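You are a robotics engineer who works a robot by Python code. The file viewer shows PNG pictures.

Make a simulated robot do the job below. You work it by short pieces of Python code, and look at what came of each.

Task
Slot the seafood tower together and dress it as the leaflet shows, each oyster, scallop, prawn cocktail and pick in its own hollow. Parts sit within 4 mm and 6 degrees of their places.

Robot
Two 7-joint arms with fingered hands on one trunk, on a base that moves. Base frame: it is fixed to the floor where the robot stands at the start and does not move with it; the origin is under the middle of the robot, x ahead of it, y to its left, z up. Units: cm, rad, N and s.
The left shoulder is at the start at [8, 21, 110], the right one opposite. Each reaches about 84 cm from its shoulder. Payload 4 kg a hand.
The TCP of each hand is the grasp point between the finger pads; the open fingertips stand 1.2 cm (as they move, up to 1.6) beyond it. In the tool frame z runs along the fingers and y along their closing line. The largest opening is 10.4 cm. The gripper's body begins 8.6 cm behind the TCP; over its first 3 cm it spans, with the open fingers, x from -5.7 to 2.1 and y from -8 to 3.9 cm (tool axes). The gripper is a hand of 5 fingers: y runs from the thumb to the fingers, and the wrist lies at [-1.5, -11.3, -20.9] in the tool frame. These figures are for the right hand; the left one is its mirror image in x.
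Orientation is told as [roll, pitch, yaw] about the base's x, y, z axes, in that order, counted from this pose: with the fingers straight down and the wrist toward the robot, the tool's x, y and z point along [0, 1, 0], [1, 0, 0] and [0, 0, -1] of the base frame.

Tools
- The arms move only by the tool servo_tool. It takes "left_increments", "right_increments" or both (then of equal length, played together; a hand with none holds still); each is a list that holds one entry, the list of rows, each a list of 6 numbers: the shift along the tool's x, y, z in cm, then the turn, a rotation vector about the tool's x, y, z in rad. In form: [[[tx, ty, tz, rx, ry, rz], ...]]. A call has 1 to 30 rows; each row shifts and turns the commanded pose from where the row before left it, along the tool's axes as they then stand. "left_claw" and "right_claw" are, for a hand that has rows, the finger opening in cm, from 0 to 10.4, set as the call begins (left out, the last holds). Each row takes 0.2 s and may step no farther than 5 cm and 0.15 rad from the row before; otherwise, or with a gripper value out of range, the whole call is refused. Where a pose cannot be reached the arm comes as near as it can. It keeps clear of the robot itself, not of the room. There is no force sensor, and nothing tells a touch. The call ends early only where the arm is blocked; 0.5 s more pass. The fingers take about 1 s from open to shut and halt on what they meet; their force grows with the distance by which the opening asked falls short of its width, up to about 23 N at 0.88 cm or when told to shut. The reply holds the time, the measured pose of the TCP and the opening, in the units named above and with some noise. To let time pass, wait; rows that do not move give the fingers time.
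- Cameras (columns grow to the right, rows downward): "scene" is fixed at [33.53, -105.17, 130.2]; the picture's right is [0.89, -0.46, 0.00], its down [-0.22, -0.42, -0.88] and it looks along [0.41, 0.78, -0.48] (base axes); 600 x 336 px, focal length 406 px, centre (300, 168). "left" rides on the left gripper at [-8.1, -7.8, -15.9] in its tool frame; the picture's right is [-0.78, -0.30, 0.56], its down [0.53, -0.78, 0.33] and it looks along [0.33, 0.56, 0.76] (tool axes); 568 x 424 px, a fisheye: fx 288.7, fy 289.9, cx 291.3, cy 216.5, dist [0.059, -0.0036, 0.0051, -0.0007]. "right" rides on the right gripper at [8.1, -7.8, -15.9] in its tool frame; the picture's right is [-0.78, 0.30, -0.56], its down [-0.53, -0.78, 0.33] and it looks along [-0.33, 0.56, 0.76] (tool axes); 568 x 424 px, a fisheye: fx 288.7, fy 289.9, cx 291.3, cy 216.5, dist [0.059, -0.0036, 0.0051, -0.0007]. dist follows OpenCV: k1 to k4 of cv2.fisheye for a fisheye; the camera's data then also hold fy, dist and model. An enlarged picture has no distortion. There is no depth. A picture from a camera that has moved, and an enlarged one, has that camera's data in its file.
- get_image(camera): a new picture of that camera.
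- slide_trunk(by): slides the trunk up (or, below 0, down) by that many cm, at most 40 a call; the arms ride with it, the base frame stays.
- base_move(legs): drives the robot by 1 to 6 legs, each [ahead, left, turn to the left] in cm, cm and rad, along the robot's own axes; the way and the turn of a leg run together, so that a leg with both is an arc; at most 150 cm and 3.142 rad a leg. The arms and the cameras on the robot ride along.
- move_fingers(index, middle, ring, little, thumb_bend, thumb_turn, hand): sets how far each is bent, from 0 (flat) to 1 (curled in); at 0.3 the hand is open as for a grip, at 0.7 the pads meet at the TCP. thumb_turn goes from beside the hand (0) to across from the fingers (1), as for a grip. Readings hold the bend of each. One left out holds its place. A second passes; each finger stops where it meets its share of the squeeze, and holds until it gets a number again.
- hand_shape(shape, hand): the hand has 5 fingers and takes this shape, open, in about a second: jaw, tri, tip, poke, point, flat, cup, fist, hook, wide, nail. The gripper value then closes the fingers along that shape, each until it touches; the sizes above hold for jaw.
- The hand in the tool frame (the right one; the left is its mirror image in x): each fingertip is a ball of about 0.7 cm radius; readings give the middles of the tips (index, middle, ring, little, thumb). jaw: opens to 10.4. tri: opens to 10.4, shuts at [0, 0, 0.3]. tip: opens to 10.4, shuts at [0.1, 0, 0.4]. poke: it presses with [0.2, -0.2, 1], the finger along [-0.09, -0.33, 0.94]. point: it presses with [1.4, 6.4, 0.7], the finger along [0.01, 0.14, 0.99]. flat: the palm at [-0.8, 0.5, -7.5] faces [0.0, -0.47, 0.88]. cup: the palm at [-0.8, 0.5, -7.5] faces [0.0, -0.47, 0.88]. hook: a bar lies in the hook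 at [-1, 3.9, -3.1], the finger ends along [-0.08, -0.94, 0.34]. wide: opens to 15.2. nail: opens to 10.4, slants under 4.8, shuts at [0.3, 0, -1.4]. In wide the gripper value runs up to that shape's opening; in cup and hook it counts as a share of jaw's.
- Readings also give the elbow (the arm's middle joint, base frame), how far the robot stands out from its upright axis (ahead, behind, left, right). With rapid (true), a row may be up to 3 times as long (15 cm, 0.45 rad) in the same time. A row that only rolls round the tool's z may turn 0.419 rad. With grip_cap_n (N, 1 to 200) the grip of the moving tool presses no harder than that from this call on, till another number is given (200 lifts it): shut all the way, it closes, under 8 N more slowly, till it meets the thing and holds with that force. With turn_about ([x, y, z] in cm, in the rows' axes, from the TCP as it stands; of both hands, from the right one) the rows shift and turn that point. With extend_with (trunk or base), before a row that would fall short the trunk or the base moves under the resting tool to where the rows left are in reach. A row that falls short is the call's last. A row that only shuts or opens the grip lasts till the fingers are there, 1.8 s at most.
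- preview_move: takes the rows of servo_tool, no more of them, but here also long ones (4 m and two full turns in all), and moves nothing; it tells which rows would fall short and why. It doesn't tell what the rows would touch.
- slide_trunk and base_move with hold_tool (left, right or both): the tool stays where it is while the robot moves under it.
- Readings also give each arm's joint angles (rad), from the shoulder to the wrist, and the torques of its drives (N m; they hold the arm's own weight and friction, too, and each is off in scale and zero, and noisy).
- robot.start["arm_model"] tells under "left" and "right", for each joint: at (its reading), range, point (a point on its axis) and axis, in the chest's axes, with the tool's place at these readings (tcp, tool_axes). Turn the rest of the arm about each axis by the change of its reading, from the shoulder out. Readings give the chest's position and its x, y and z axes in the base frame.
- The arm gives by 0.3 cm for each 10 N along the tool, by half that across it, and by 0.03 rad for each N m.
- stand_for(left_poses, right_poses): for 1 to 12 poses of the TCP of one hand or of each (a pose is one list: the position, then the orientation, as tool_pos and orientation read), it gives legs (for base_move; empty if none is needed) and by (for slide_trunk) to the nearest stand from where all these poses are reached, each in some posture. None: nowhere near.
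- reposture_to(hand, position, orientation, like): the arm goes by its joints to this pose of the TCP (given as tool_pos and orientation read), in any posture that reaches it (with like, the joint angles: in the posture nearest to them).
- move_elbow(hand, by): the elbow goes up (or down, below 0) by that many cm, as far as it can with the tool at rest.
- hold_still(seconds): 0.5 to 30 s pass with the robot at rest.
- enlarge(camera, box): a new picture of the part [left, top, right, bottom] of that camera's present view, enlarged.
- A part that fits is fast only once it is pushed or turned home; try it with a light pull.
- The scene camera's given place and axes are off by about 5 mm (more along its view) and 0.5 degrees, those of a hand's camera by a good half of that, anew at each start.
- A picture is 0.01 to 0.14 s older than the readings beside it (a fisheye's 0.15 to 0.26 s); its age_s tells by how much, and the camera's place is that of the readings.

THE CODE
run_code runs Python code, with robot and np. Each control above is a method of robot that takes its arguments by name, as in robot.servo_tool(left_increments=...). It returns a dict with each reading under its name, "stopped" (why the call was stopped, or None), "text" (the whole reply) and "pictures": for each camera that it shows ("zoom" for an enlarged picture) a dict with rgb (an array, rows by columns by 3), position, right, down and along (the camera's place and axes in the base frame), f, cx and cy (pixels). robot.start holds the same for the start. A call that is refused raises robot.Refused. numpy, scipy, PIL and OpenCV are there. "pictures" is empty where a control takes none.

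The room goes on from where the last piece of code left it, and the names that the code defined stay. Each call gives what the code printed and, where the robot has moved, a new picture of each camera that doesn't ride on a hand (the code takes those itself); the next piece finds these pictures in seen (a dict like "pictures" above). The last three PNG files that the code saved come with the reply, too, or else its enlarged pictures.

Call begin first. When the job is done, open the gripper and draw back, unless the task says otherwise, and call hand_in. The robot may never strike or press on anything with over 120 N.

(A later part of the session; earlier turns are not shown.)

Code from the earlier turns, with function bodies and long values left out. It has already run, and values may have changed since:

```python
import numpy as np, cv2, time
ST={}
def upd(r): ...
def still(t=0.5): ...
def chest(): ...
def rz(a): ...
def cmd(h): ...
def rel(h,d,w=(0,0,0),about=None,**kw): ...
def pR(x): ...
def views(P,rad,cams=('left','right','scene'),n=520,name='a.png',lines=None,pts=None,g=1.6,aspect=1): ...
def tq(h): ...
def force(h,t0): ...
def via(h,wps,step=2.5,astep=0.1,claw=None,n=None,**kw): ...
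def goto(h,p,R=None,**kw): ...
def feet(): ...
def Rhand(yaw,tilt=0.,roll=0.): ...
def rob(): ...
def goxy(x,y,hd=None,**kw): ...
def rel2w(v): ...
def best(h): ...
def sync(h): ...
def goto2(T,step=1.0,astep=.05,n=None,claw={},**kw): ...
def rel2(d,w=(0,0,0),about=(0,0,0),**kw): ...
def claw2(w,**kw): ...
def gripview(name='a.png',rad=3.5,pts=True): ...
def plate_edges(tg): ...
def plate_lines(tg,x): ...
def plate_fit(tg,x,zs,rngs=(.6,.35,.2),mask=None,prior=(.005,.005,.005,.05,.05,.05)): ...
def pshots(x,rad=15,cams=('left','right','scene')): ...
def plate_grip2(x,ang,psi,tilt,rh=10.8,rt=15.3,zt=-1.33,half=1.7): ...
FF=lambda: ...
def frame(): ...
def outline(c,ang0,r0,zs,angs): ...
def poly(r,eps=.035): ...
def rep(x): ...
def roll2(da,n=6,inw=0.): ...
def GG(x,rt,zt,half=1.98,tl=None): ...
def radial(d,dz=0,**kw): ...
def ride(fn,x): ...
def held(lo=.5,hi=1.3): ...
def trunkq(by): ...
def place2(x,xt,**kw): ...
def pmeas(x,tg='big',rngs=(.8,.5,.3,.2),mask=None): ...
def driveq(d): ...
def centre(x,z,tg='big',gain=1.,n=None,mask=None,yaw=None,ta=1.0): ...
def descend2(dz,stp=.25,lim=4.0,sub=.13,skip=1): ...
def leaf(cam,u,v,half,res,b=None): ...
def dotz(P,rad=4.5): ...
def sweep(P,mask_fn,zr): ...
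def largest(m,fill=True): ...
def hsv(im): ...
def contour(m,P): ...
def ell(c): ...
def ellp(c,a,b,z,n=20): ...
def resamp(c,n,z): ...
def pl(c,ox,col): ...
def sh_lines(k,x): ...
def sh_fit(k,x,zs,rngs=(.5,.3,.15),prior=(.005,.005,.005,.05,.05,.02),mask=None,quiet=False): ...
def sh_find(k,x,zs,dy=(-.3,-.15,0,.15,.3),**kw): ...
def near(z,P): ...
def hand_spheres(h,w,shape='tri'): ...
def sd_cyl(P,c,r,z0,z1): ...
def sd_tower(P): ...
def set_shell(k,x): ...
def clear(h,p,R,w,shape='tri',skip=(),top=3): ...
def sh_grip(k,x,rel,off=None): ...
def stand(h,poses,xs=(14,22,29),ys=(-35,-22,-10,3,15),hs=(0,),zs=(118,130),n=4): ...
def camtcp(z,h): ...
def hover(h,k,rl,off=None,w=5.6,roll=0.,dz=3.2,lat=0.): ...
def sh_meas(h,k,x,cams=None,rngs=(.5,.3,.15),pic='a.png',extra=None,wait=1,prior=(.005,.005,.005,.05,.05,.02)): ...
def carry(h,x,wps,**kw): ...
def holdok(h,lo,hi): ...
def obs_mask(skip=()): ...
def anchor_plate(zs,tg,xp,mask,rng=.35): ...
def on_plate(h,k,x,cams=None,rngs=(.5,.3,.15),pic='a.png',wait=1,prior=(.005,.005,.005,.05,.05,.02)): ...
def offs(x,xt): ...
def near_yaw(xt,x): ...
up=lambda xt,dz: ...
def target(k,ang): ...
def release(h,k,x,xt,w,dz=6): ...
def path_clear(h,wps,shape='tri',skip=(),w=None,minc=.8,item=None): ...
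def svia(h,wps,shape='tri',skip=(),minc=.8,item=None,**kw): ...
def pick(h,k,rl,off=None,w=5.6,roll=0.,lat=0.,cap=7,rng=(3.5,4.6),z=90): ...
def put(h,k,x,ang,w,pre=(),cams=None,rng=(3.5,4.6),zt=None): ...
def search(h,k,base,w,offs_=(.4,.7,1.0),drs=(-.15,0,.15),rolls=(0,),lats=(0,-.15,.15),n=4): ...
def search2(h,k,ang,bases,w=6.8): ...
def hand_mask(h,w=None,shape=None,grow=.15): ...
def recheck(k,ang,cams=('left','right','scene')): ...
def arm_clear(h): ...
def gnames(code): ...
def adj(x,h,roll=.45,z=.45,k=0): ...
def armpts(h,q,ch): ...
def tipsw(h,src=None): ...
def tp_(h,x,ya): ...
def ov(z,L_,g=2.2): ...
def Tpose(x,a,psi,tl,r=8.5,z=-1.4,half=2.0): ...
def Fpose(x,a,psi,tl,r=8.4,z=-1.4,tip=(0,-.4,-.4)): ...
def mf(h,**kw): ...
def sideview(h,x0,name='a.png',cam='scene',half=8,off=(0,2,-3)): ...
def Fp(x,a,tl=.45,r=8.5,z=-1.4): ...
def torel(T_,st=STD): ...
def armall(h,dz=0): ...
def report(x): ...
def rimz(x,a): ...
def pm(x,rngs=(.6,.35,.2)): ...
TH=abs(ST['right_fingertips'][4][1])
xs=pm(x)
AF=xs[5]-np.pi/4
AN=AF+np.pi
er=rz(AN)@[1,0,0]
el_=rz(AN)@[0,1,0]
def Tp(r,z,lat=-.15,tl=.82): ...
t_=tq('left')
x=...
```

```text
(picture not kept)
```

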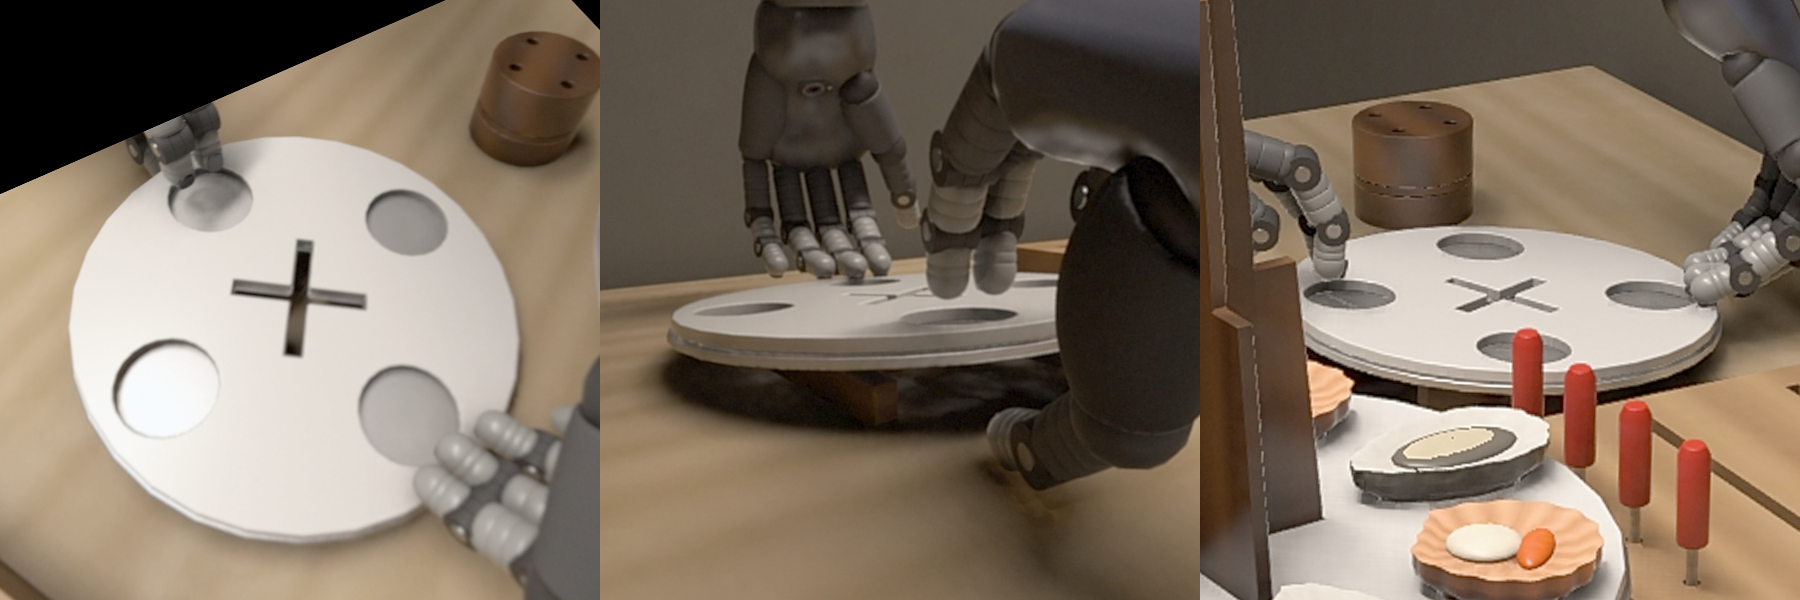

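```python
print(ST['right_bend'],ST['right_fingertips'],tipsw('right')[4,2]-75.13); TH=abs(ST['right_fingertips'][4][1])
xs=np.r_[x[:2],77.33,0,0,x[5]]
goto('right',*Tp(11,-1.25),n=2); goto('right',*Tp(8.45,-1.25),step=.45); x=pm(x); report(x)
mf('right',index=.68,middle=.68); x=pm(x); report(x); print(ST['right_bend'],ST['right_fingertips'])
mf('right',index=.74,middle=.74); x=pm(x); report(x); print(ST['right_bend'],ST['right_fingertips'])
views(xs[:3],13,cams=('left','right','scene'),n=600)
```

```text
[0.56, 0.55, 0.95, 0.96, 0.5, 1.0] [[0.56, 2.66, 0.41], [-1.08, 2.67, 0.47], [-2.45, -0.7, -5.56], [-3.54, -0.85, -6.23], [-0.16, -2.78, 0.2]] 0.6183233419459526
 fit small [83.869 23.662 77.592] [0.0291, 0.0652, 0.5486] med 0.022 in 0.92 [78, 34, 92]
   gaps near 2.09 far 0.84
  F [[8.88, -1.42, 0.68], [8.94, 0.08, 0.65], [9.04, 1.68, 0.76]] 
  T [[8.72, -0.57, -2.2], [4.93, -0.95, 2.15], [4.87, 0.68, 2.07]]
 fit small [83.999 23.604 77.82 ] [0.0516, 0.1269, 0.5502] med 0.014 in 0.82 [78, 23, 56]
   gaps near 2.88 far 0.52
  F [[8.89, -1.61, 0.78], [8.8, 0.2, 0.82], [8.73, 1.7, 1.13]] 
  T [[8.7, -0.66, -2.92], [6.16, -0.99, 0.33], [6.22, 0.65, 0.31]]
[0.69, 0.68, 0.95, 0.96, 0.55, 1.0] [[0.56, 1.01, 0.38], [-1.08, 1.04, 0.28], [-2.45, -0.7, -5.56], [-3.54, -0.85, -6.23], [0.05, -3.09, 0.2]]
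 fit small [83.838 23.7   77.657] [0.0407, 0.0858, 0.5544] med 0.016 in 0.92 [79, 51, 90]
   gaps near 2.37 far 0.70
  F [[8.98, -1.61, 0.88], [9.12, 0.26, 0.69], [8.91, 1.73, 0.99]] 
  T [[8.64, -0.53, -2.42], [7.19, -0.93, 0.1], [7.4, 0.55, 0.21]]
[0.74, 0.74, 0.95, 0.96, 0.56, 1.0] [[0.54, -0.22, -0.19], [-0.94, -0.23, -0.46], [-2.45, -0.7, -5.56], [-3.54, -0.85, -6.23], [0.05, -3.09, 0.2]]
at 1343 s; pictures: scene, none.png, a.png
```

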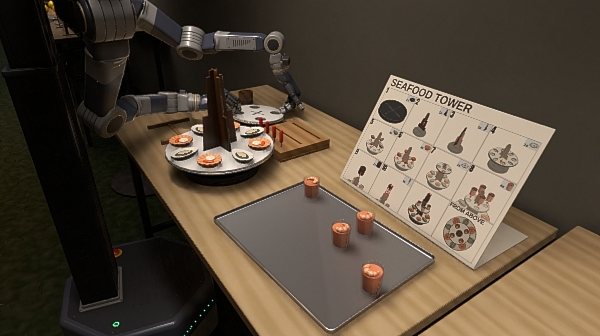

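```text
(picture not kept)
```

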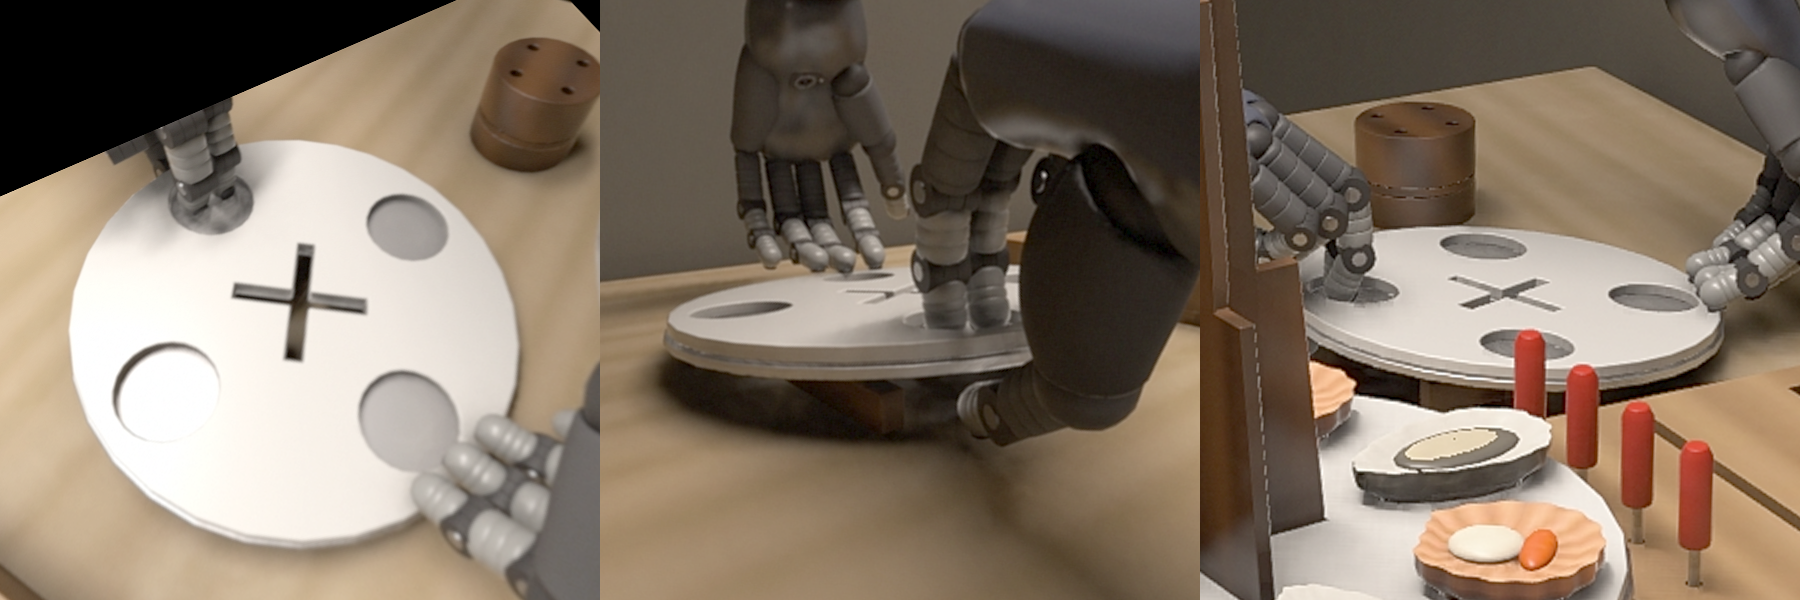

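```python
mf('right',thumb_bend=.6,index=.75,middle=.75); x=pm(x); report(x); print(ST['right_bend'],ST['right_fingertips'])
rel('left',[0,0,.8],n=5); rel('left',[0,0,.8],n=2); x=pm(x); report(x); print(ST['right_bend'],ST['right_fingertips'])
still(3); x=pm(x); report(x); print(tipsw('right')[4,2]-75.13)
views(xs[:3],13,cams=('left','right','scene'),n=600)
```

```text
fit small [84.332 23.787 77.634] [0.0481, 0.1079, 0.544] med 0.017 in 0.91 [81, 15, 92]
   gaps near 2.54 far 0.48
  F [[8.56, -1.66, 0.88], [8.5, 0.02, 0.87], [8.51, 1.52, 1.09]] 
  T [[8.23, -0.47, -2.0], [7.63, -0.86, 0.08], [7.74, 0.81, 0.13]]
[0.74, 0.74, 0.95, 0.96, 0.69, 1.0] [[0.68, -0.05, -0.27], [-0.99, -0.02, -0.43], [-2.45, -0.7, -5.56], [-3.54, -0.85, -6.23], [0.2, -2.07, 0.46]]
 fit small [84.433 23.472 77.679] [0.0439, 0.1028, 0.5488] med 0.018 in 0.90 [85, 26, 94]
   gaps near 2.53 far 0.58
  F [[8.26, -1.64, 2.27], [8.23, 0.15, 2.12], [8.19, 1.64, 2.41]] 
  T [[8.26, -0.72, -1.97], [7.65, -1.12, 0.11], [7.66, 0.56, 0.17]]
[0.74, 0.74, 0.95, 0.96, 0.69, 1.0] [[0.68, -0.05, -0.27], [-0.99, 0.05, -0.35], [-2.45, -0.7, -5.56], [-3.54, -0.85, -6.23], [0.2, -2.07, 0.46]]
 fit small [84.438 23.467 77.684] [0.0418, 0.1006, 0.5486] med 0.017 in 0.91 [86, 21, 94]
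   gaps near 2.50 far 0.62
  F [[8.26, -1.63, 2.23], [8.23, 0.16, 2.09], [8.19, 1.65, 2.38]] 
  T [[8.28, -0.73, -1.95], [7.66, -1.12, 0.12], [7.66, 0.55, 0.18]]
1.4161573444724525
at 1351 s; pictures: scene, none.png, a.png
```

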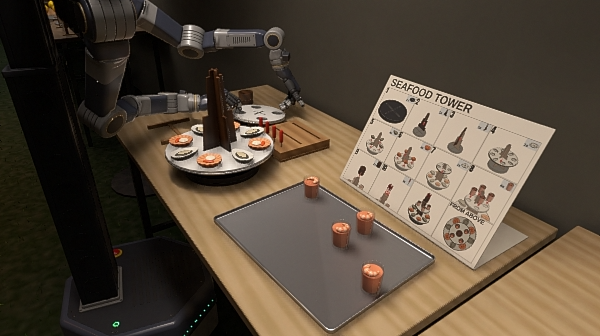

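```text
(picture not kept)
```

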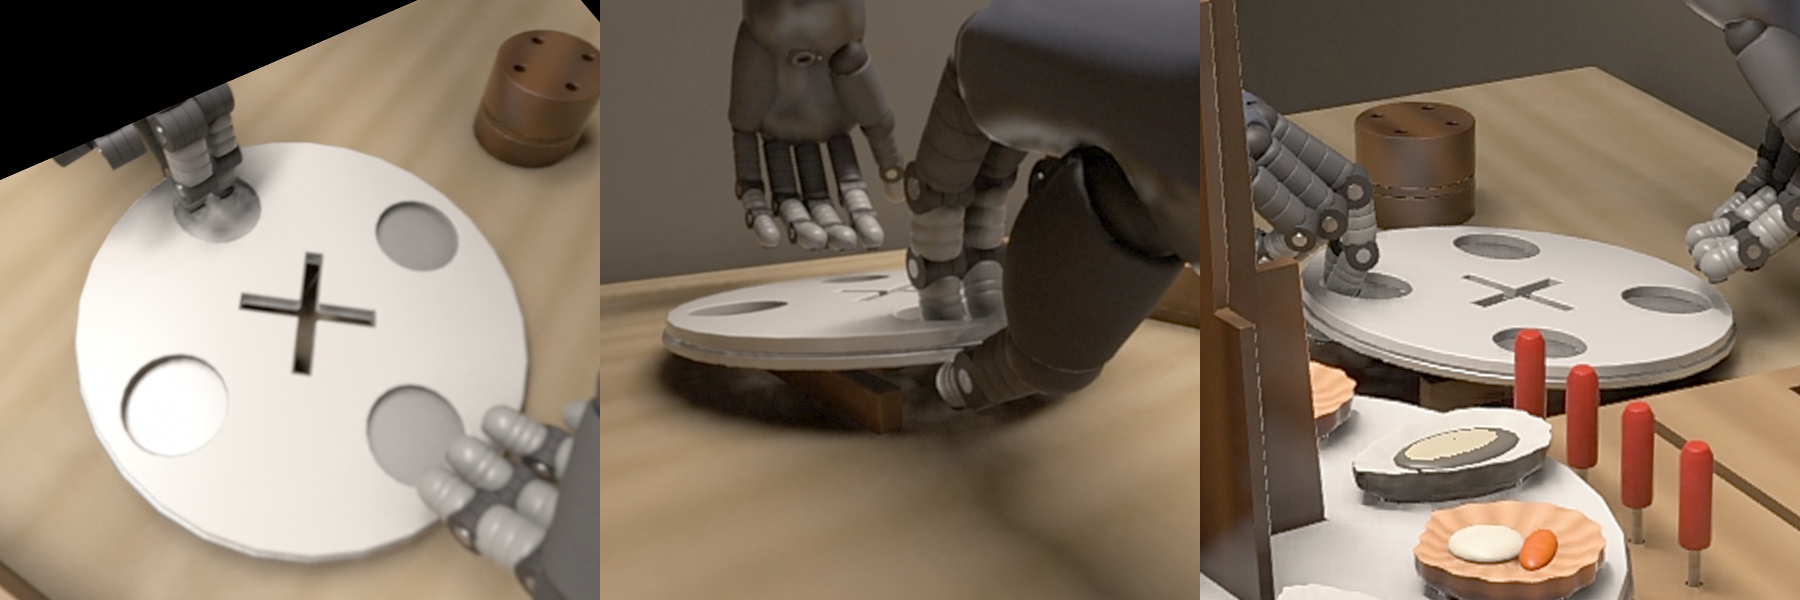

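```python
t_=tq('right'); rel('right',[-3.5,0.2,-.25],n=10); x=pm(x+[-3.5,.2,0,0,-.03,0],(1,.6,.35,.2)); report(x)
t_=tq('right'); rel('right',[0,0,-.3],n=3); x=pm(x); report(x); print(force('right',t_).round(1),tipsw('right')[4,2]-75.13,ST['right_fingertips'])
xs=np.r_[x[:2],77.33,0,0,x[5]]; AF=xs[5]-np.pi/4; AN=AF+np.pi; er=rz(AN)@[1,0,0]; ef=-er; el_=rz(AN)@[0,1,0]
mf('left',index=.7,middle=.7,ring=.7); mf('left',index=.72,middle=.72,ring=.72); still(); print(ST['left_fingertips'])
via('left',[Fp(xs,AF,.4,r=11,z=1.4),Fp(xs,AF,.35,r=10.8,z=-1.3)],step=.7); still(); report(x)
views(xs[:3],13,cams=('left','right','scene'),n=600)
```

```text
fit small [81.149 24.182 77.594] [0.015, 0.0402, 0.6171] med 0.020 in 0.86 [83, 30, 87]
   gaps near 1.82 far 1.11
  F [[11.76, -1.53, 1.95], [11.71, 0.25, 1.77], [11.69, 1.75, 2.03]] 
  T [[8.84, 0.03, -1.96], [8.06, -0.36, 0.28], [8.11, 1.21, 0.37]]
 fit small [81.041 24.165 77.504] [0.0089, 0.0245, 0.6165] med 0.019 in 0.90 [82, 27, 96]
   gaps near 1.59 far 1.16
  F [[11.87, -1.49, 1.88], [11.82, 0.3, 1.69], [11.81, 1.8, 1.94]] 
  T [[8.75, 0.04, -1.85], [7.9, -0.26, 0.03], [8.12, 1.0, 0.36]]
[-1.5  0.6  3.1] 0.7244765780421858 [[0.37, -0.44, -0.26], [-0.88, -0.32, -0.66], [-2.45, -0.7, -5.56], [-3.54, -0.85, -6.23], [0.04, -2.41, 0.33]]
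[[-0.64, 0.2, 0.22], [1.15, 0.27, 0.07], [2.71, 0.3, -0.3], [4.89, 1.89, -1.17], [-5.06, 4.98, -4.22]]
  F [[11.03, -1.55, -1.32], [11.03, 0.25, -1.37], [11.07, 1.84, -1.17]] 
  T [[8.8, -0.58, -1.85], [7.86, -0.76, 0.03], [8.16, 0.48, 0.36]]
at 1360 s; pictures: scene, none.png, a.png
```

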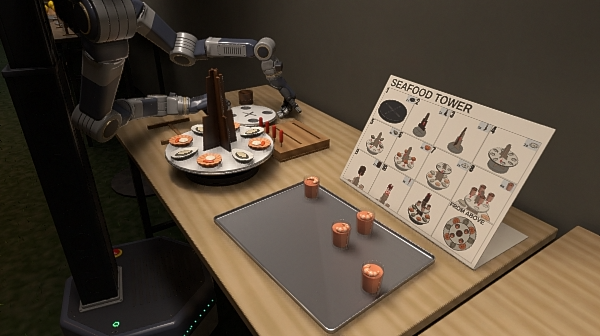

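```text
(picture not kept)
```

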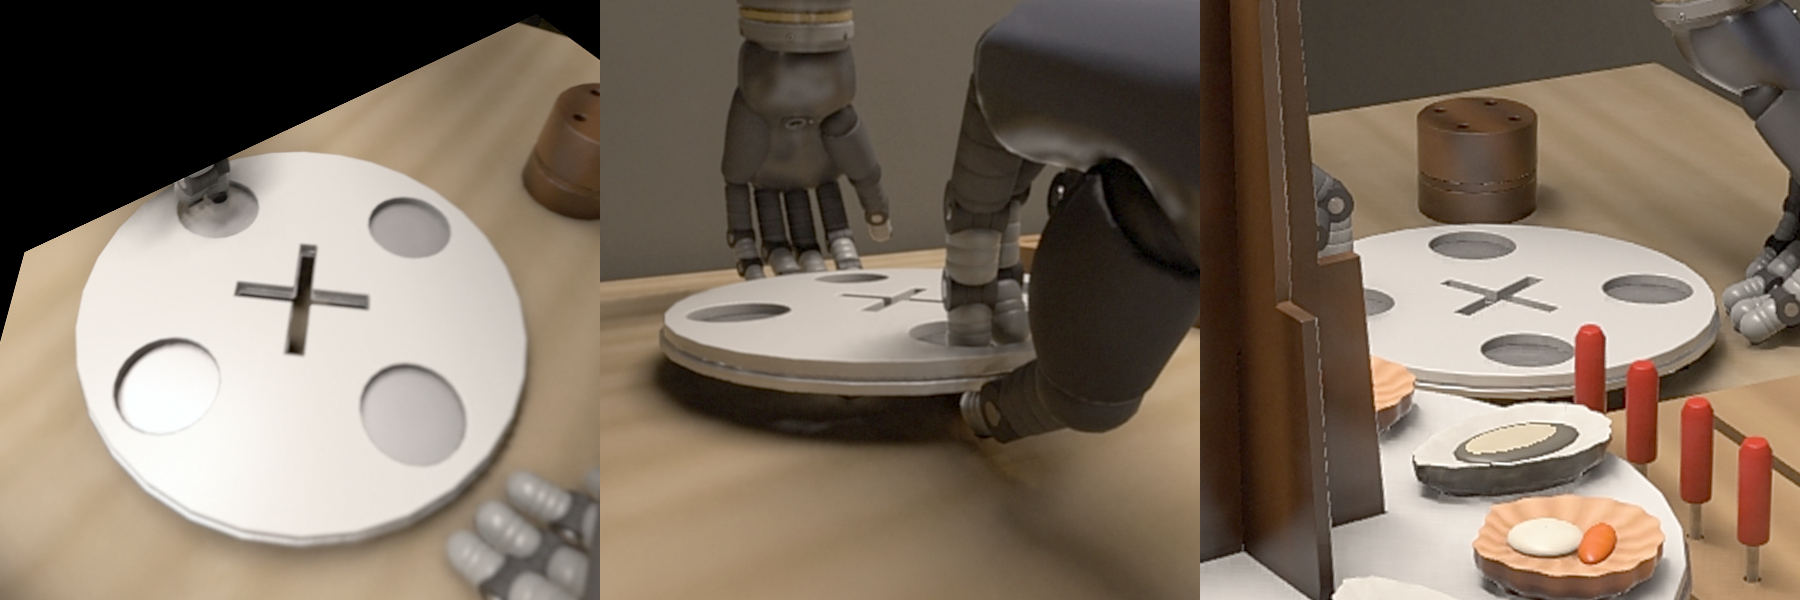

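```python
t_=tq('left')
for r_,tl_ in((10.0,.35),(9.5,.35),(9.0,.4),(8.55,.45)):
    goto('left',*Fp(xs,AF,tl_,r=r_,z=-1.36),n=3); print(r_,force('left',t_).round(1),(tipsw('left')[:4,2]-75.13).round(2)); x=pm(x); report(x)
print(ST['left_bend'],ST['left_fingertips'],ST['right_bend'])
views(xs[:3],13,cams=('left','right','scene'),n=600)
```

```text
10.0 [ 0.7 -0.6 -0.1] [0.69 0.62 0.79 0.83]
 fit small [81.059 24.278 77.457] [0.0121, 0.0261, 0.6166] med 0.020 in 0.89 [66, 46, 90]
   gaps near 1.58 far 1.08
  F [[10.34, -1.7, -1.38], [10.33, 0.1, -1.43], [10.37, 1.69, -1.24]] 
  T [[8.8, -0.46, -1.83], [7.86, -0.64, 0.04], [8.16, 0.59, 0.38]]
9.5 [ 0.6 -0.4  0.6] [0.7  0.62 0.8  0.85]
 fit small [80.971 24.17  77.52 ] [0.0114, 0.0248, 0.6149] med 0.017 in 0.89 [68, 32, 90]
   gaps near 1.63 far 1.15
  F [[9.87, -1.67, -1.46], [9.91, 0.12, -1.51], [9.91, 1.71, -1.32]] 
  T [[8.73, -0.58, -1.88], [7.79, -0.77, -0.01], [8.09, 0.47, 0.33]]
9.0 [ 2.2 -0.5 -2.1] [0.62 0.62 0.81 0.6 ]
 fit small [81.002 24.375 77.676] [0.0535, -0.023, 0.6086] med 0.025 in 0.71 [75, 33, 88]
   gaps near 1.75 far 1.35
  F [[9.32, -1.81, -1.56], [9.25, -0.12, -1.76], [9.33, 1.65, -1.7]] 
  T [[8.64, -0.16, -2.05], [7.7, -0.77, 0.07], [8.01, 0.91, 0.28]]
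8.55 [ 1.6 -0.7 -1.6] [0.71 0.61 1.11 0.67]
 fit small [80.903 24.182 77.569] [-0.0055, 0.0289, 0.6047] med 0.017 in 0.87 [80, 12, 89]
   gaps near 1.60 far 1.28
  F [[9.15, -1.43, -1.81], [9.18, 0.27, -1.77], [9.16, 1.89, -1.72]] 
  T [[8.93, -0.67, -1.86], [7.75, -1.04, 0.07], [7.99, 0.6, 0.19]]
[0.71, 0.72, 0.71, 0.62, 0.74, 0.13] [[-0.57, 0.43, 0.21], [1.11, 0.53, 0.0], [2.72, 0.56, -0.2], [4.89, 1.89, -1.17], [-5.06, 4.98, -4.22]] [0.75, 0.75, 0.95, 0.96, 0.58, 1.0]
at 1366 s; pictures: scene, none.png, a.png
```

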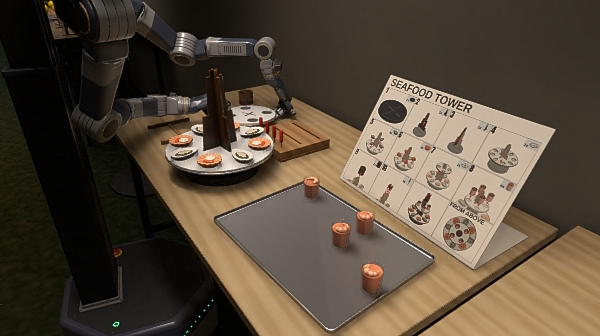

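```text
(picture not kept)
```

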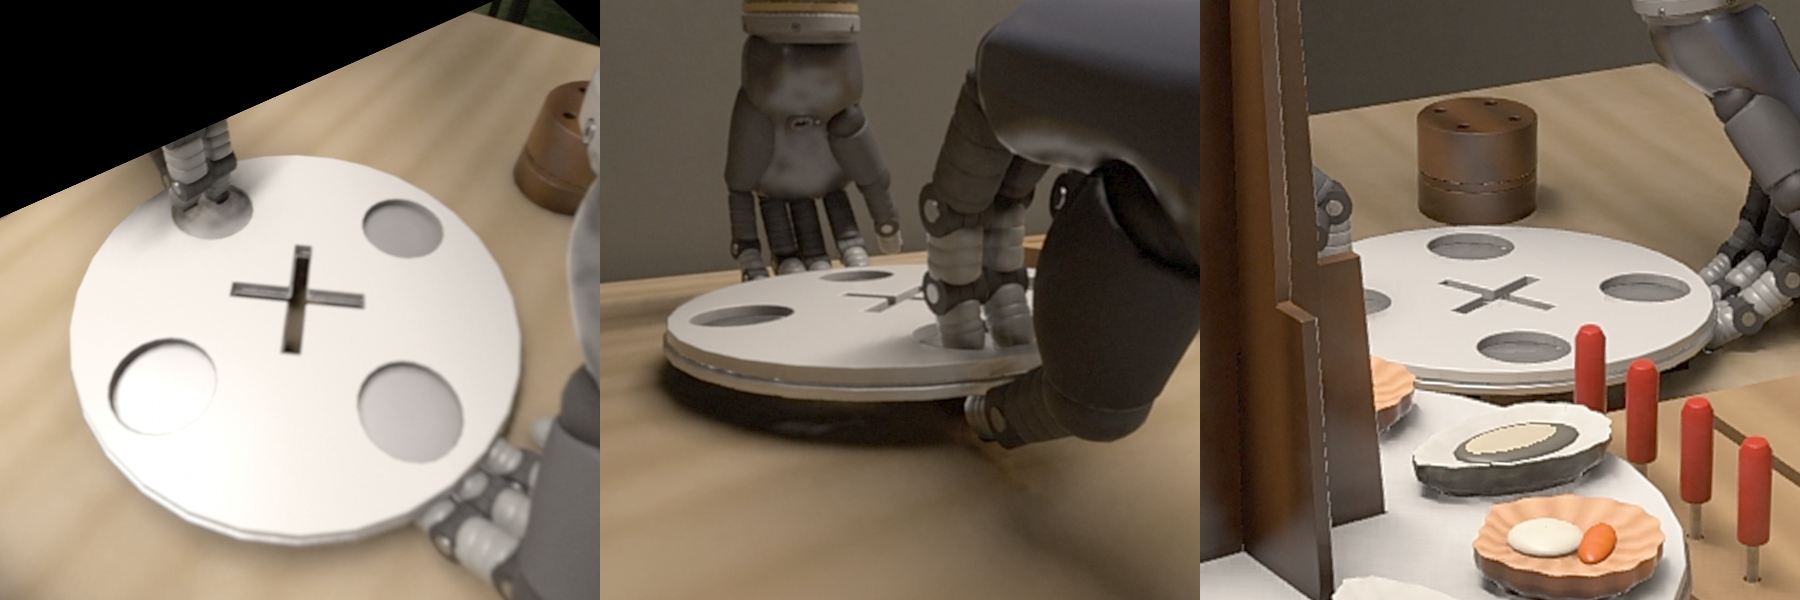

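```python
goto2({'left':(cmd('left')[0]+[0,0,.8],cmd('left')[1]),'right':(cmd('right')[0]+[0,0,.6],cmd('right')[1])},n=6)
x=pm(x+[0,0,.6,0,-.02,0],(1,.6,.35,.2)); report(x)
mf('left',index=.72,middle=.72,ring=.72); still(1); x=pm(x); report(x); print(ST['left_bend'],ST['left_fingertips'],ST['right_bend'],ST['right_fingertips'])
views(x[:3],13,cams=('left','right','scene'),n=600)
```

```text
fit small [80.807 24.262 78.27 ] [0.0242, -0.0234, 0.5911] med 0.016 in 0.90 [79, 48, 89]
   gaps near 2.14 far 2.14
  F [[9.14, -1.68, -1.6], [9.17, 0.07, -1.68], [9.2, 1.71, -1.65]] 
  T [[8.79, -0.52, -1.84], [7.65, -1.19, 0.41], [7.98, 0.49, 0.31]]
 fit small [80.904 24.333 78.144] [0.0437, -0.0271, 0.5949] med 0.020 in 0.75 [79, 50, 66]
   gaps near 2.11 far 1.92
  F [[9.47, -1.63, -1.61], [9.04, -0.03, -1.47], [9.0, 1.57, -1.46]] 
  T [[8.69, -0.3, -1.73], [7.64, -0.88, 0.3], [7.86, 0.74, 0.3]]
[0.71, 0.72, 0.72, 0.62, 0.74, 0.13] [[-0.5, 0.74, 0.17], [1.09, 0.31, -0.04], [2.67, 0.29, -0.29], [4.89, 1.89, -1.17], [-5.06, 4.98, -4.22]] [0.75, 0.75, 0.95, 0.96, 0.58, 1.0] [[0.52, -0.14, -0.44], [-1.11, -0.28, -0.47], [-2.45, -0.7, -5.56], [-3.54, -0.85, -6.23], [-0.03, -2.35, 0.18]]
at 1371 s; pictures: scene, none.png, a.png
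```

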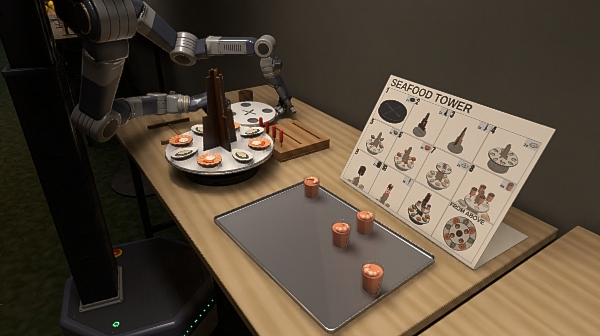

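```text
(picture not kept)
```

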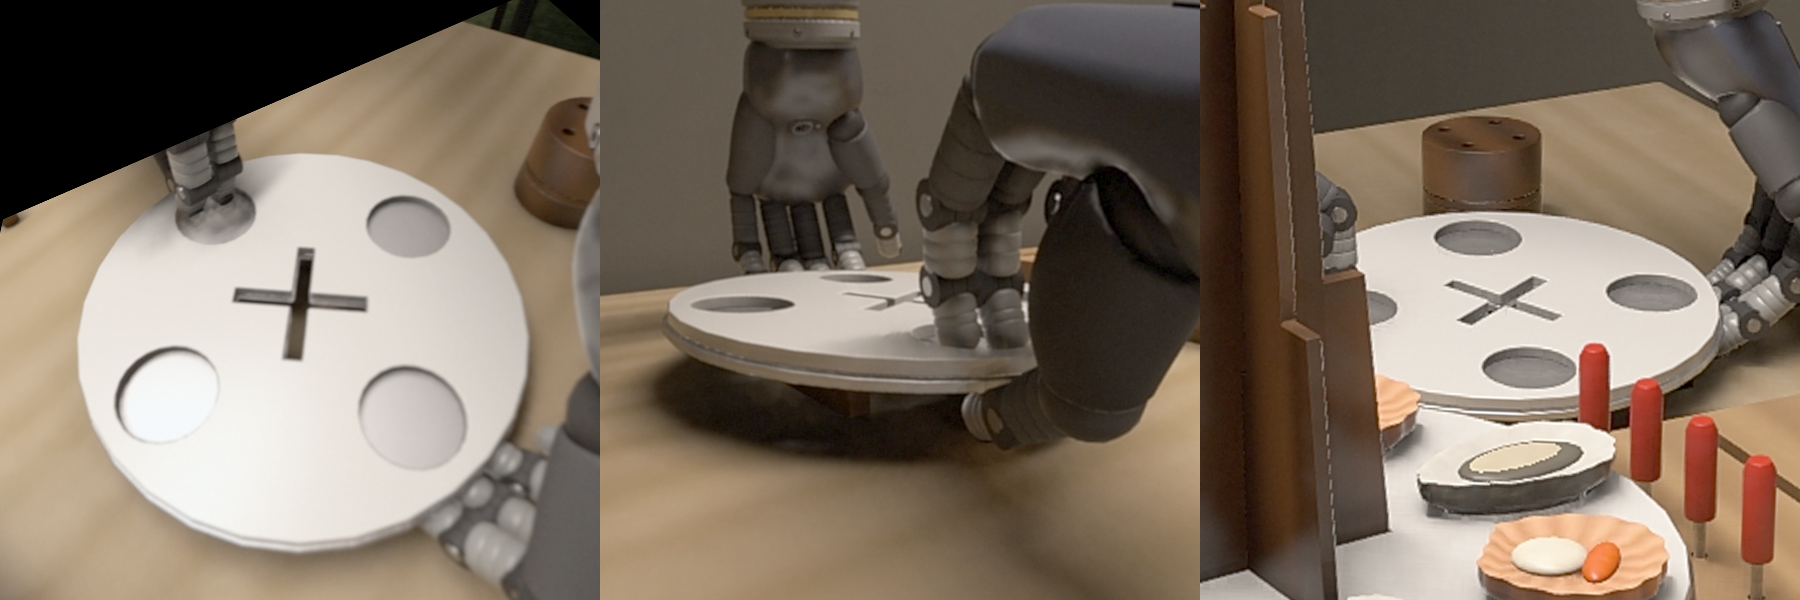

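```python
for i in range(3):
    rel('left',-.35*ef,n=3); x=pm(x); report(x)
mf('left',index=.72,middle=.72,ring=.72); still(1); x=pm(x); report(x); print(ST['left_bend'],ST['left_fingertips'],ST['right_bend'],ST['right_fingertips'])
views(x[:3],13,cams=('left','right','scene'),n=600)
```

```text
fit small [80.888 24.219 78.296] [0.0204, -0.0142, 0.603] med 0.023 in 0.79 [79, 39, 85]
   gaps near 2.20 far 2.13
  F [[8.63, -1.7, -1.64], [8.49, 0.17, -1.72], [8.76, 1.74, -1.53]] 
  T [[8.88, -0.46, -1.95], [7.74, -1.1, 0.24], [8.08, 0.47, 0.25]]
 fit small [80.727 24.135 78.339] [0.0082, -0.0051, 0.5964] med 0.020 in 0.75 [80, 48, 53]
   gaps near 2.23 far 2.19
  F [[8.42, -1.44, -1.69], [8.3, 0.23, -1.79], [8.51, 1.86, -1.58]] 
  T [[8.68, -0.57, -1.99], [7.66, -1.18, 0.25], [8.04, 0.42, 0.17]]
 fit small [80.362 24.504 78.414] [-0.0178, -0.0017, 0.6004] med 0.027 in 0.77 [79, 52, 70]
   gaps near 2.16 far 2.41
  F [[8.43, -1.54, -1.72], [8.3, 0.13, -1.9], [8.52, 1.75, -1.67]] 
  T [[8.43, -0.41, -2.02], [7.33, -0.92, 0.26], [7.42, 0.72, 0.2]]
 fit small [80.692 24.181 78.363] [0.0204, -0.0296, 0.5967] med 0.021 in 0.88 [82, 36, 93]
   gaps near 2.17 far 2.30
  F [[8.38, -1.62, -1.94], [7.92, 0.24, -1.92], [8.14, 1.86, -1.76]] 
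  T [[8.69, -0.48, -1.8], [7.57, -1.12, 0.25], [7.55, 0.61, 0.34]]
[0.71, 0.72, 0.72, 0.62, 0.74, 0.13] [[-0.7, 0.5, 0.18], [1.17, 0.11, 0.09], [2.74, 0.27, -0.39], [4.89, 1.89, -1.17], [-5.06, 4.98, -4.22]] [0.75, 0.74, 0.95, 0.96, 0.58, 1.0] [[0.6, -0.17, -0.49], [-1.13, -0.06, -0.42], [-2.45, -0.7, -5.56], [-3.54, -0.85, -6.23], [-0.04, -2.42, 0.13]]
at 1379 s; pictures: scene, none.png, a.png
```

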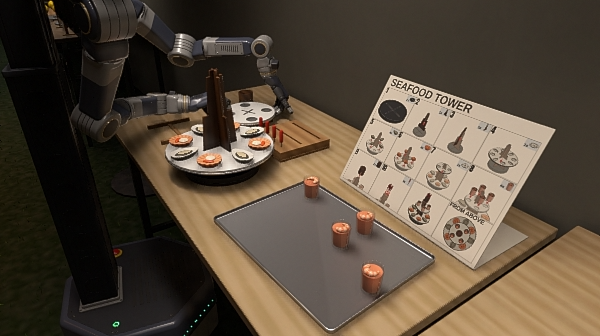

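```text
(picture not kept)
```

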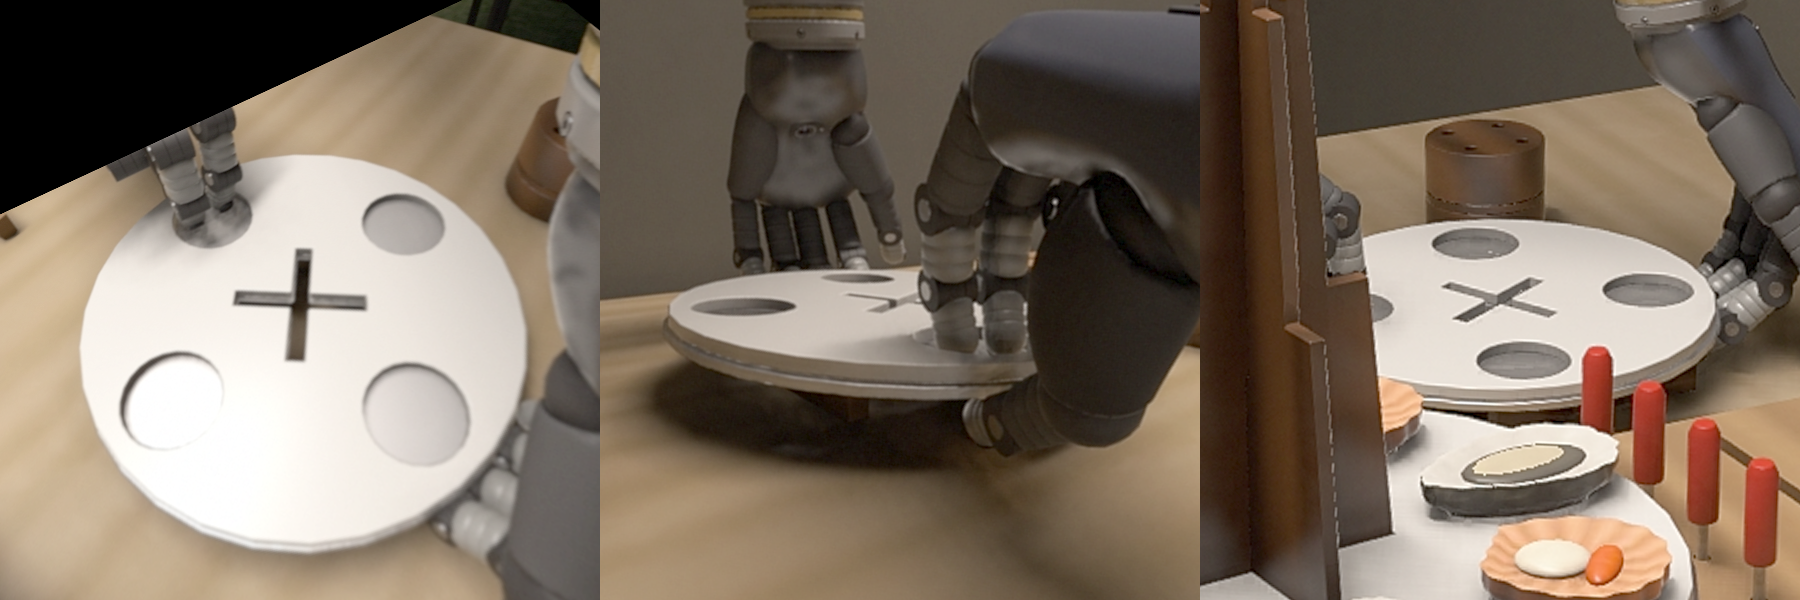

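```python
def state(x,rngs=(.6,.35,.2),quiet=False):
    x=pmeas(x,'small',rngs,hand_mask('right')); Wp=pR(x)@rz(-np.pi/4)
    Q=(tipsw('left')[:3]-x[:3])@Wp; Tq=(tipsw('right')[[4,0,1]]-x[:3])@Wp@rz(np.pi); tl=(Wp[2,0],Wp[2,1])
    print('    F',Q.mean(0).round(2),'thumb',Tq[0].round(2),'fing',Tq[1:].mean(0).round(2),'tilt far-up %.3f left-up %.3f'%tl)
    ok=7.5<Q[:,0].mean()<8.9 and abs(Q[:,1].mean())<.9 and Tq[0,0]<9.1 and Tq[1:,2].mean()<.55 and abs(tl[1])<.09
    if not ok: raise RuntimeError('grip drifted')
    return x
def turnq(a):
    r=upd(robot.base_move(legs=[[0.,0.,float(a)]]))
    if r['stopped']: raise RuntimeError(r['text'])
x=state(x)
for fn in (lambda:trunkq(1.5),lambda:turnq(-.04),lambda:turnq(.04),lambda:driveq(np.array([-2.5,0])),lambda:driveq(np.array([2.5,0])),lambda:trunkq(-1.5)):
    x=ride(fn,x); x=state(x)
still(5); x=state(x)
```

```text
fit small [80.47  24.366 78.494] [0.0182, -0.0441, 0.6022] med 0.014 in 0.86 [80, 46, 88]
    F [ 8.24  0.16 -1.96] thumb [ 8.61 -0.23 -1.8 ] fing [ 7.45 -0.04  0.28] tilt far-up 0.018 left-up 0.044
open 6.31 1.14
 fit small [80.533 24.246 79.92 ] [0.0206, -0.038, 0.6014] med 0.024 in 0.81 [79, 51, 91]
    F [ 8.23  0.21 -1.97] thumb [ 8.42 -0.25 -1.91] fing [ 7.27 -0.04  0.18] tilt far-up 0.012 left-up 0.041
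open 6.32 1.17
 fit small [80.574 22.51  79.912] [0.0001, -0.0274, 0.5505] med 0.018 in 0.78 [78, 46, 31]
    F [ 8.43  0.35 -2.12] thumb [ 8.26 -0.07 -1.87] fing [7.34 0.11 0.27] tilt far-up 0.019 left-up 0.019
open 6.2 1.17
 fit small [80.19  24.152 80.111] [0.0232, -0.037, 0.6099] med 0.026 in 0.84 [80, 42, 86]
    F [ 8.42  0.28 -2.19] thumb [ 8.25 -0.51 -2.18] fing [ 7.04 -0.34  0.13] tilt far-up 0.010 left-up 0.043
open 6.24 1.48
 fit small [77.531 24.272 79.88 ] [0.0252, -0.0458, 0.6002] med 0.024 in 0.75 [79, 44, 78]
    F [ 8.51  0.34 -2.03] thumb [ 8.26 -0.34 -2.07] fing [ 7.32 -0.3   0.35] tilt far-up 0.015 left-up 0.050
open 6.13 1.49
 fit small [80.331 24.403 79.72 ] [0.027, -0.0464, 0.5919] med 0.023 in 0.71 [78, 29, 81]
    F [ 8.4   0.29 -1.86] thumb [ 8.55 -0.03 -1.98] fing [7.65 0.09 0.4 ] tilt far-up 0.014 left-up 0.052
open 6.27 1.5
 fit small [80.346 24.217 78.143] [0.0429, -0.0351, 0.6078] med 0.015 in 0.95 [79, 42, 88]
    F [ 8.29  0.22 -1.79] thumb [ 8.39 -0.36 -2.05] fing [ 7.49 -0.28  0.36] tilt far-up -0.006 left-up 0.055
 fit small [80.256 24.293 78.303] [0.0396, -0.056, 0.607] med 0.028 in 0.76 [77, 45, 87]
    F [ 8.41  0.13 -1.95] thumb [ 8.5  -0.1  -2.11] fing [ 7.6  -0.06  0.29] tilt far-up 0.012 left-up 0.068
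at 1398 s; pictures: scene, none.png
```

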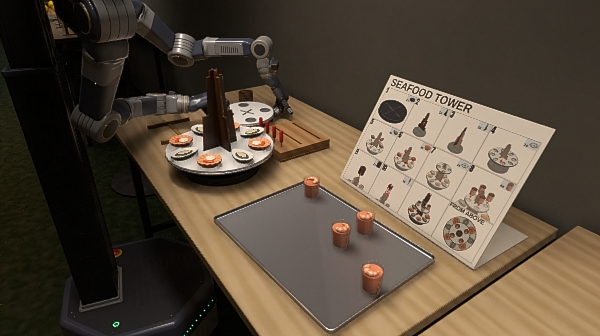

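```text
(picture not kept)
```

```python
print(ST['left_fingertips'],ST['right_fingertips'])
lv=rz(x[5]-np.pi/4)@[0,1,0]
rel('left',-.45*lv,n=4); x=state(x)
mf('left',index=.73,middle=.72,ring=.72); mf('right',index=.76,middle=.76,thumb_bend=.6); still(1); x=state(x); print(ST['left_fingertips'],ST['right_fingertips'],ST['right_bend'])
still(6); x=state(x)
views(x[:3],13,cams=('left','right','scene'),n=600)
```

```text
[[-0.48, 0.1, 0.11], [1.17, 0.11, 0.09], [2.74, 0.27, -0.39], [4.89, 1.89, -1.17], [-5.06, 4.98, -4.22]] [[0.58, -0.03, -0.43], [-0.99, -0.77, -0.9], [-2.45, -0.7, -5.56], [-3.54, -0.85, -6.23], [-0.05, -2.76, 0.31]]
 fit small [80.181 23.947 78.243] [0.0369, -0.0346, 0.5822] med 0.025 in 0.70 [79, 8, 87]
    F [ 8.24  0.3  -1.93] thumb [ 8.4  -0.37 -2.22] fing [ 7.5  -0.31  0.21] tilt far-up -0.002 left-up 0.051
 fit small [80.423 24.197 78.232] [-0.0403, 0.0501, 0.5819] med 0.019 in 0.79 [78, 42, 59]
    F [ 8.11  0.33 -1.75] thumb [ 8.63 -0.32 -1.97] fing [7.52 0.12 0.2 ] tilt far-up -0.007 left-up -0.064
[[-0.43, -0.11, -0.12], [1.17, 0.11, 0.09], [2.74, 0.27, -0.39], [4.89, 1.89, -1.17], [-5.06, 4.98, -4.22]] [[0.56, -0.59, -0.49], [-1.14, -0.13, -0.32], [-2.45, -0.7, -5.56], [-3.54, -0.85, -6.23], [-0.03, -2.74, 0.23]] [0.76, 0.74, 0.95, 0.96, 0.58, 1.0]
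 fit small [80.505 24.219 78.176] [-0.0524, 0.0477, 0.5897] med 0.025 in 0.74 [79, 22, 79]
    F [ 7.99  0.17 -1.86] thumb [ 8.63 -0.43 -1.9 ] fing [7.6  0.04 0.22] tilt far-up 0.003 left-up -0.071
at 1411 s; pictures: scene, none.png, a.png
```

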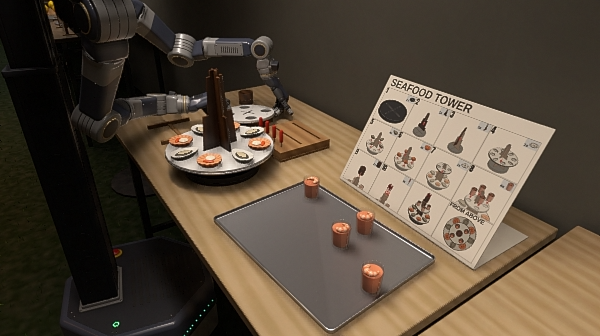

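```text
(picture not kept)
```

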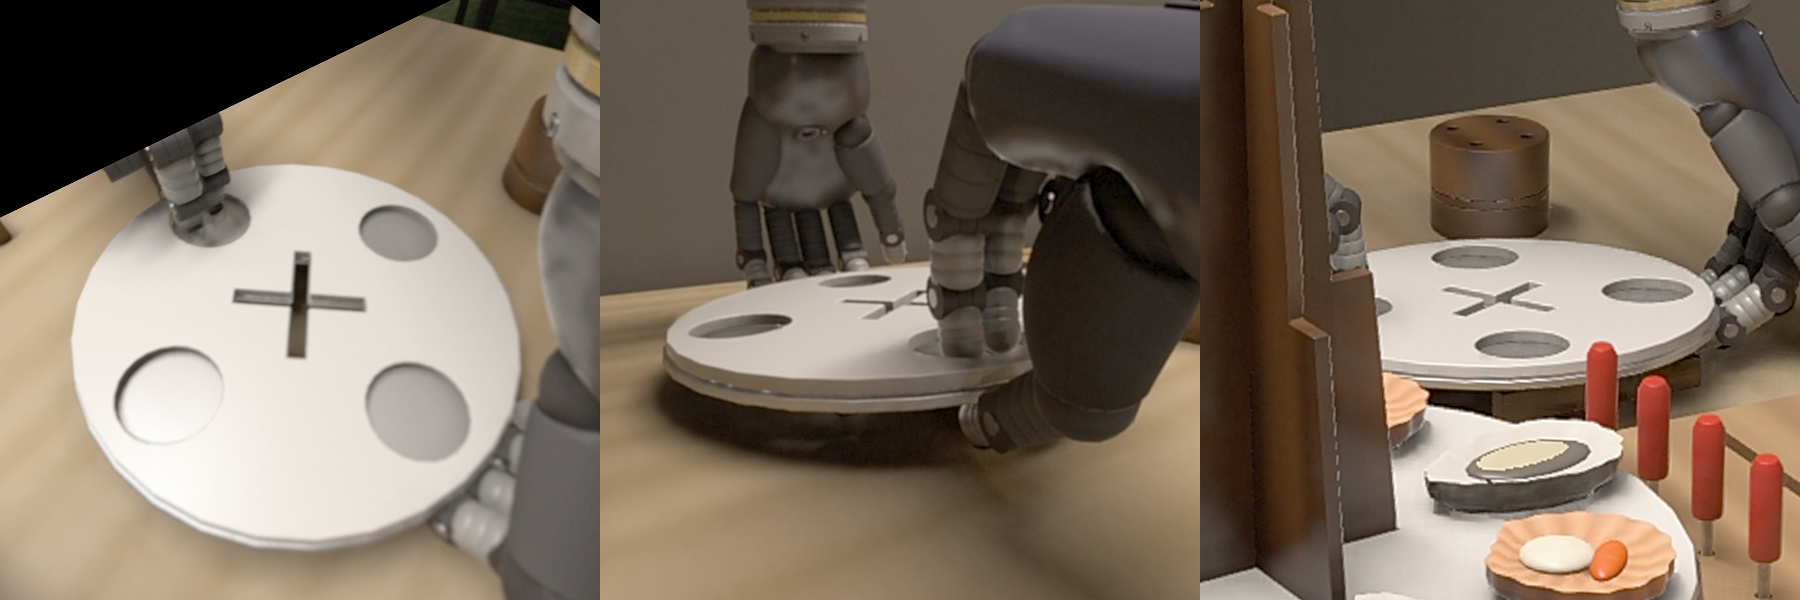

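```python
def level(x,g=1.):
    xt=x.copy(); xt[3:5]*=(1-g); place2(x,xt,n=5); return state(xt)
x=level(x)
for i in range(4):
    x=ride(lambda:trunkq(2.5),x); x=state(x)
print(ST['left_fingertips'],ST['right_fingertips'])
```

```text
fit small [80.318 24.329 78.246] [-0.0008, -0.0027, 0.5799] med 0.016 in 0.90 [79, 19, 85]
    F [ 8.23  0.07 -1.84] thumb [ 8.61 -0.33 -1.92] fing [7.57 0.13 0.21] tilt far-up 0.003 left-up 0.001
open 6.07 0.74
 fit small [80.457 24.352 80.607] [0.0072, 0.0187, 0.5851] med 0.031 in 0.75 [79, 47, 51]
    F [ 8.19  0.09 -1.64] thumb [ 8.77 -0.44 -2.07] fing [7.74 0.16 0.11] tilt far-up -0.018 left-up -0.008
open 6.28 0.79
 fit small [80.28  24.442 83.125] [0.0018, 0.0038, 0.5793] med 0.032 in 0.68 [79, 41, 71]
    F [ 8.33  0.13 -1.76] thumb [ 8.37 -0.26 -2.01] fing [7.37 0.3  0.19] tilt far-up -0.004 left-up -0.001
open 6.22 0.75
 fit small [80.354 24.301 85.696] [-0.0022, 0.0035, 0.5771] med 0.012 in 0.83 [79, 22, 74]
    F [ 8.16  0.16 -1.87] thumb [ 8.57 -0.5  -1.98] fing [7.54 0.17 0.17] tilt far-up -0.001 left-up -0.004
open 6.24 0.76
 fit small [80.441 24.401 88.112] [0.0028, 0.0078, 0.5885] med 0.019 in 0.91 [78, 60, 84]
    F [ 8.21  0.06 -1.75] thumb [ 8.52 -0.39 -2.  ] fing [7.57 0.15 0.16] tilt far-up -0.008 left-up -0.004
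[[-0.41, 0.23, 0.2], [1.17, 0.11, 0.09], [2.8, 0.33, -0.3], [4.89, 1.89, -1.17], [-5.06, 4.98, -4.22]] [[0.52, -0.76, -0.58], [-1.14, -0.13, -0.32], [-2.45, -0.7, -5.56], [-3.54, -0.85, -6.23], [0.03, -2.72, 0.3]]
at 1421 s; pictures: scene, none.png
```

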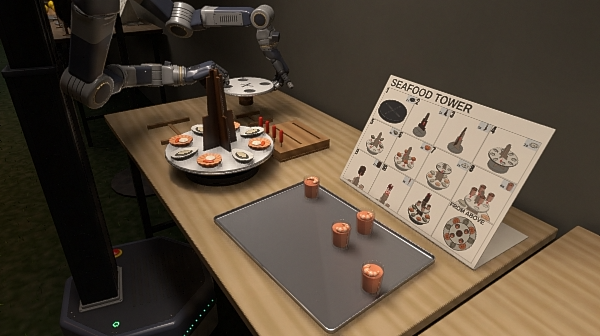

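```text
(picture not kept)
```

```python
while x[2]<105.6:
    dz=min(3,106-x[2],146-chest()[0][2])
    if dz<.2: break
    x=ride(lambda:trunkq(dz),x); x=state(x)
print(chest()[0],ST['left_fingertips'],ST['right_fingertips'],ST['right_elbow'],ST['left_elbow'])
views(x[:3],14,cams=('left','right','scene'),n=600)
```

```text
open 6.27 0.81
 fit small [80.309 24.108 91.255] [-0.0034, 0.0025, 0.587] med 0.015 in 0.94 [78, 44, 87]
    F [ 8.27  0.15 -1.95] thumb [ 8.44 -0.58 -2.04] fing [ 7.47 -0.04  0.12] tilt far-up 0.001 left-up -0.004
open 6.08 0.78
 fit small [80.426 24.262 94.16 ] [-0.0118, 0.0002, 0.5758] med 0.021 in 0.82 [79, 28, 80]
    F [ 8.08  0.23 -1.84] thumb [ 8.59 -0.4  -1.83] fing [7.6  0.14 0.31] tilt far-up 0.008 left-up -0.008
open 6.18 0.79
 fit small [80.472 24.184 97.133] [0.0214, 0.0019, 0.5854] med 0.017 in 0.83 [80, 44, 36]
    F [ 8.07  0.06 -1.59] thumb [ 8.34 -0.57 -1.89] fing [7.61 0.01 0.29] tilt far-up -0.017 left-up 0.014
open 6.24 0.78
 fit small [ 80.296  24.377 100.283] [0.0556, -0.0575, 0.579] med 0.021 in 0.85 [78, 60, 74]
    F [ 8.29 -0.04 -1.85] thumb [ 8.46 -0.16 -2.06] fing [7.64 0.21 0.18] tilt far-up 0.001 left-up 0.080
open 6.12 0.72
 fit small [ 80.463  24.172 103.305] [0.0552, -0.056, 0.5858] med 0.015 in 0.92 [79, 52, 88]
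    F [ 8.1  -0.05 -1.95] thumb [ 8.41 -0.45 -1.9 ] fing [ 7.68 -0.01  0.25] tilt far-up 0.001 left-up 0.079
open 6.28 0.76
 fit small [ 80.331  24.306 106.006] [0.0583, -0.0571, 0.5854] med 0.017 in 0.80 [78, 11, 78]
    F [ 8.23 -0.09 -1.93] thumb [ 8.37 -0.18 -1.94] fing [7.55 0.18 0.29] tilt far-up -0.001 left-up 0.081
[ 33.25  17.14 144.47] [[-0.55, 0.1, -0.03], [1.17, 0.11, 0.09], [2.72, 0.22, -0.31], [4.89, 1.89, -1.17], [-5.06, 4.98, -4.22]] [[0.37, -0.63, -0.73], [-1.01, -0.32, -0.43], [-2.45, -0.7, -5.56], [-3.54, -0.85, -6.23], [0.04, -2.68, 0.31]] [31.98, 6.19, 117.03] [65.42, 44.45, 125.81]
Traceback (most recent call last):
  File "code195", line 6, in <module>
    views(x[:3],14,cams=('left','right','scene'),n=600)
    ~~~~~^^^^^^^^^^^^^^^^^^^^^^^^^^^^^^^^^^^^^^^^^^^^^^
  File "code28", line 12, in views
    q=look(c,P,rad,n,aspect,g=g)
TypeError: level() takes from 1 to 2 positional arguments but 5 were given
at 1433 s; pictures: scene, none.png
```

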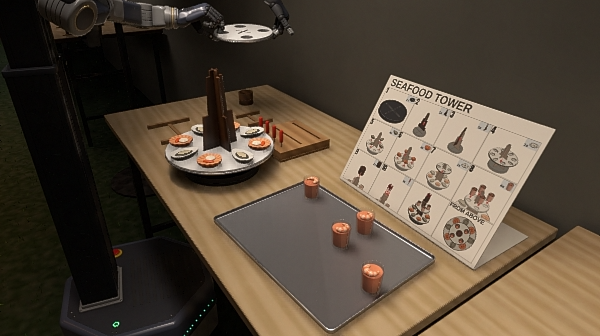

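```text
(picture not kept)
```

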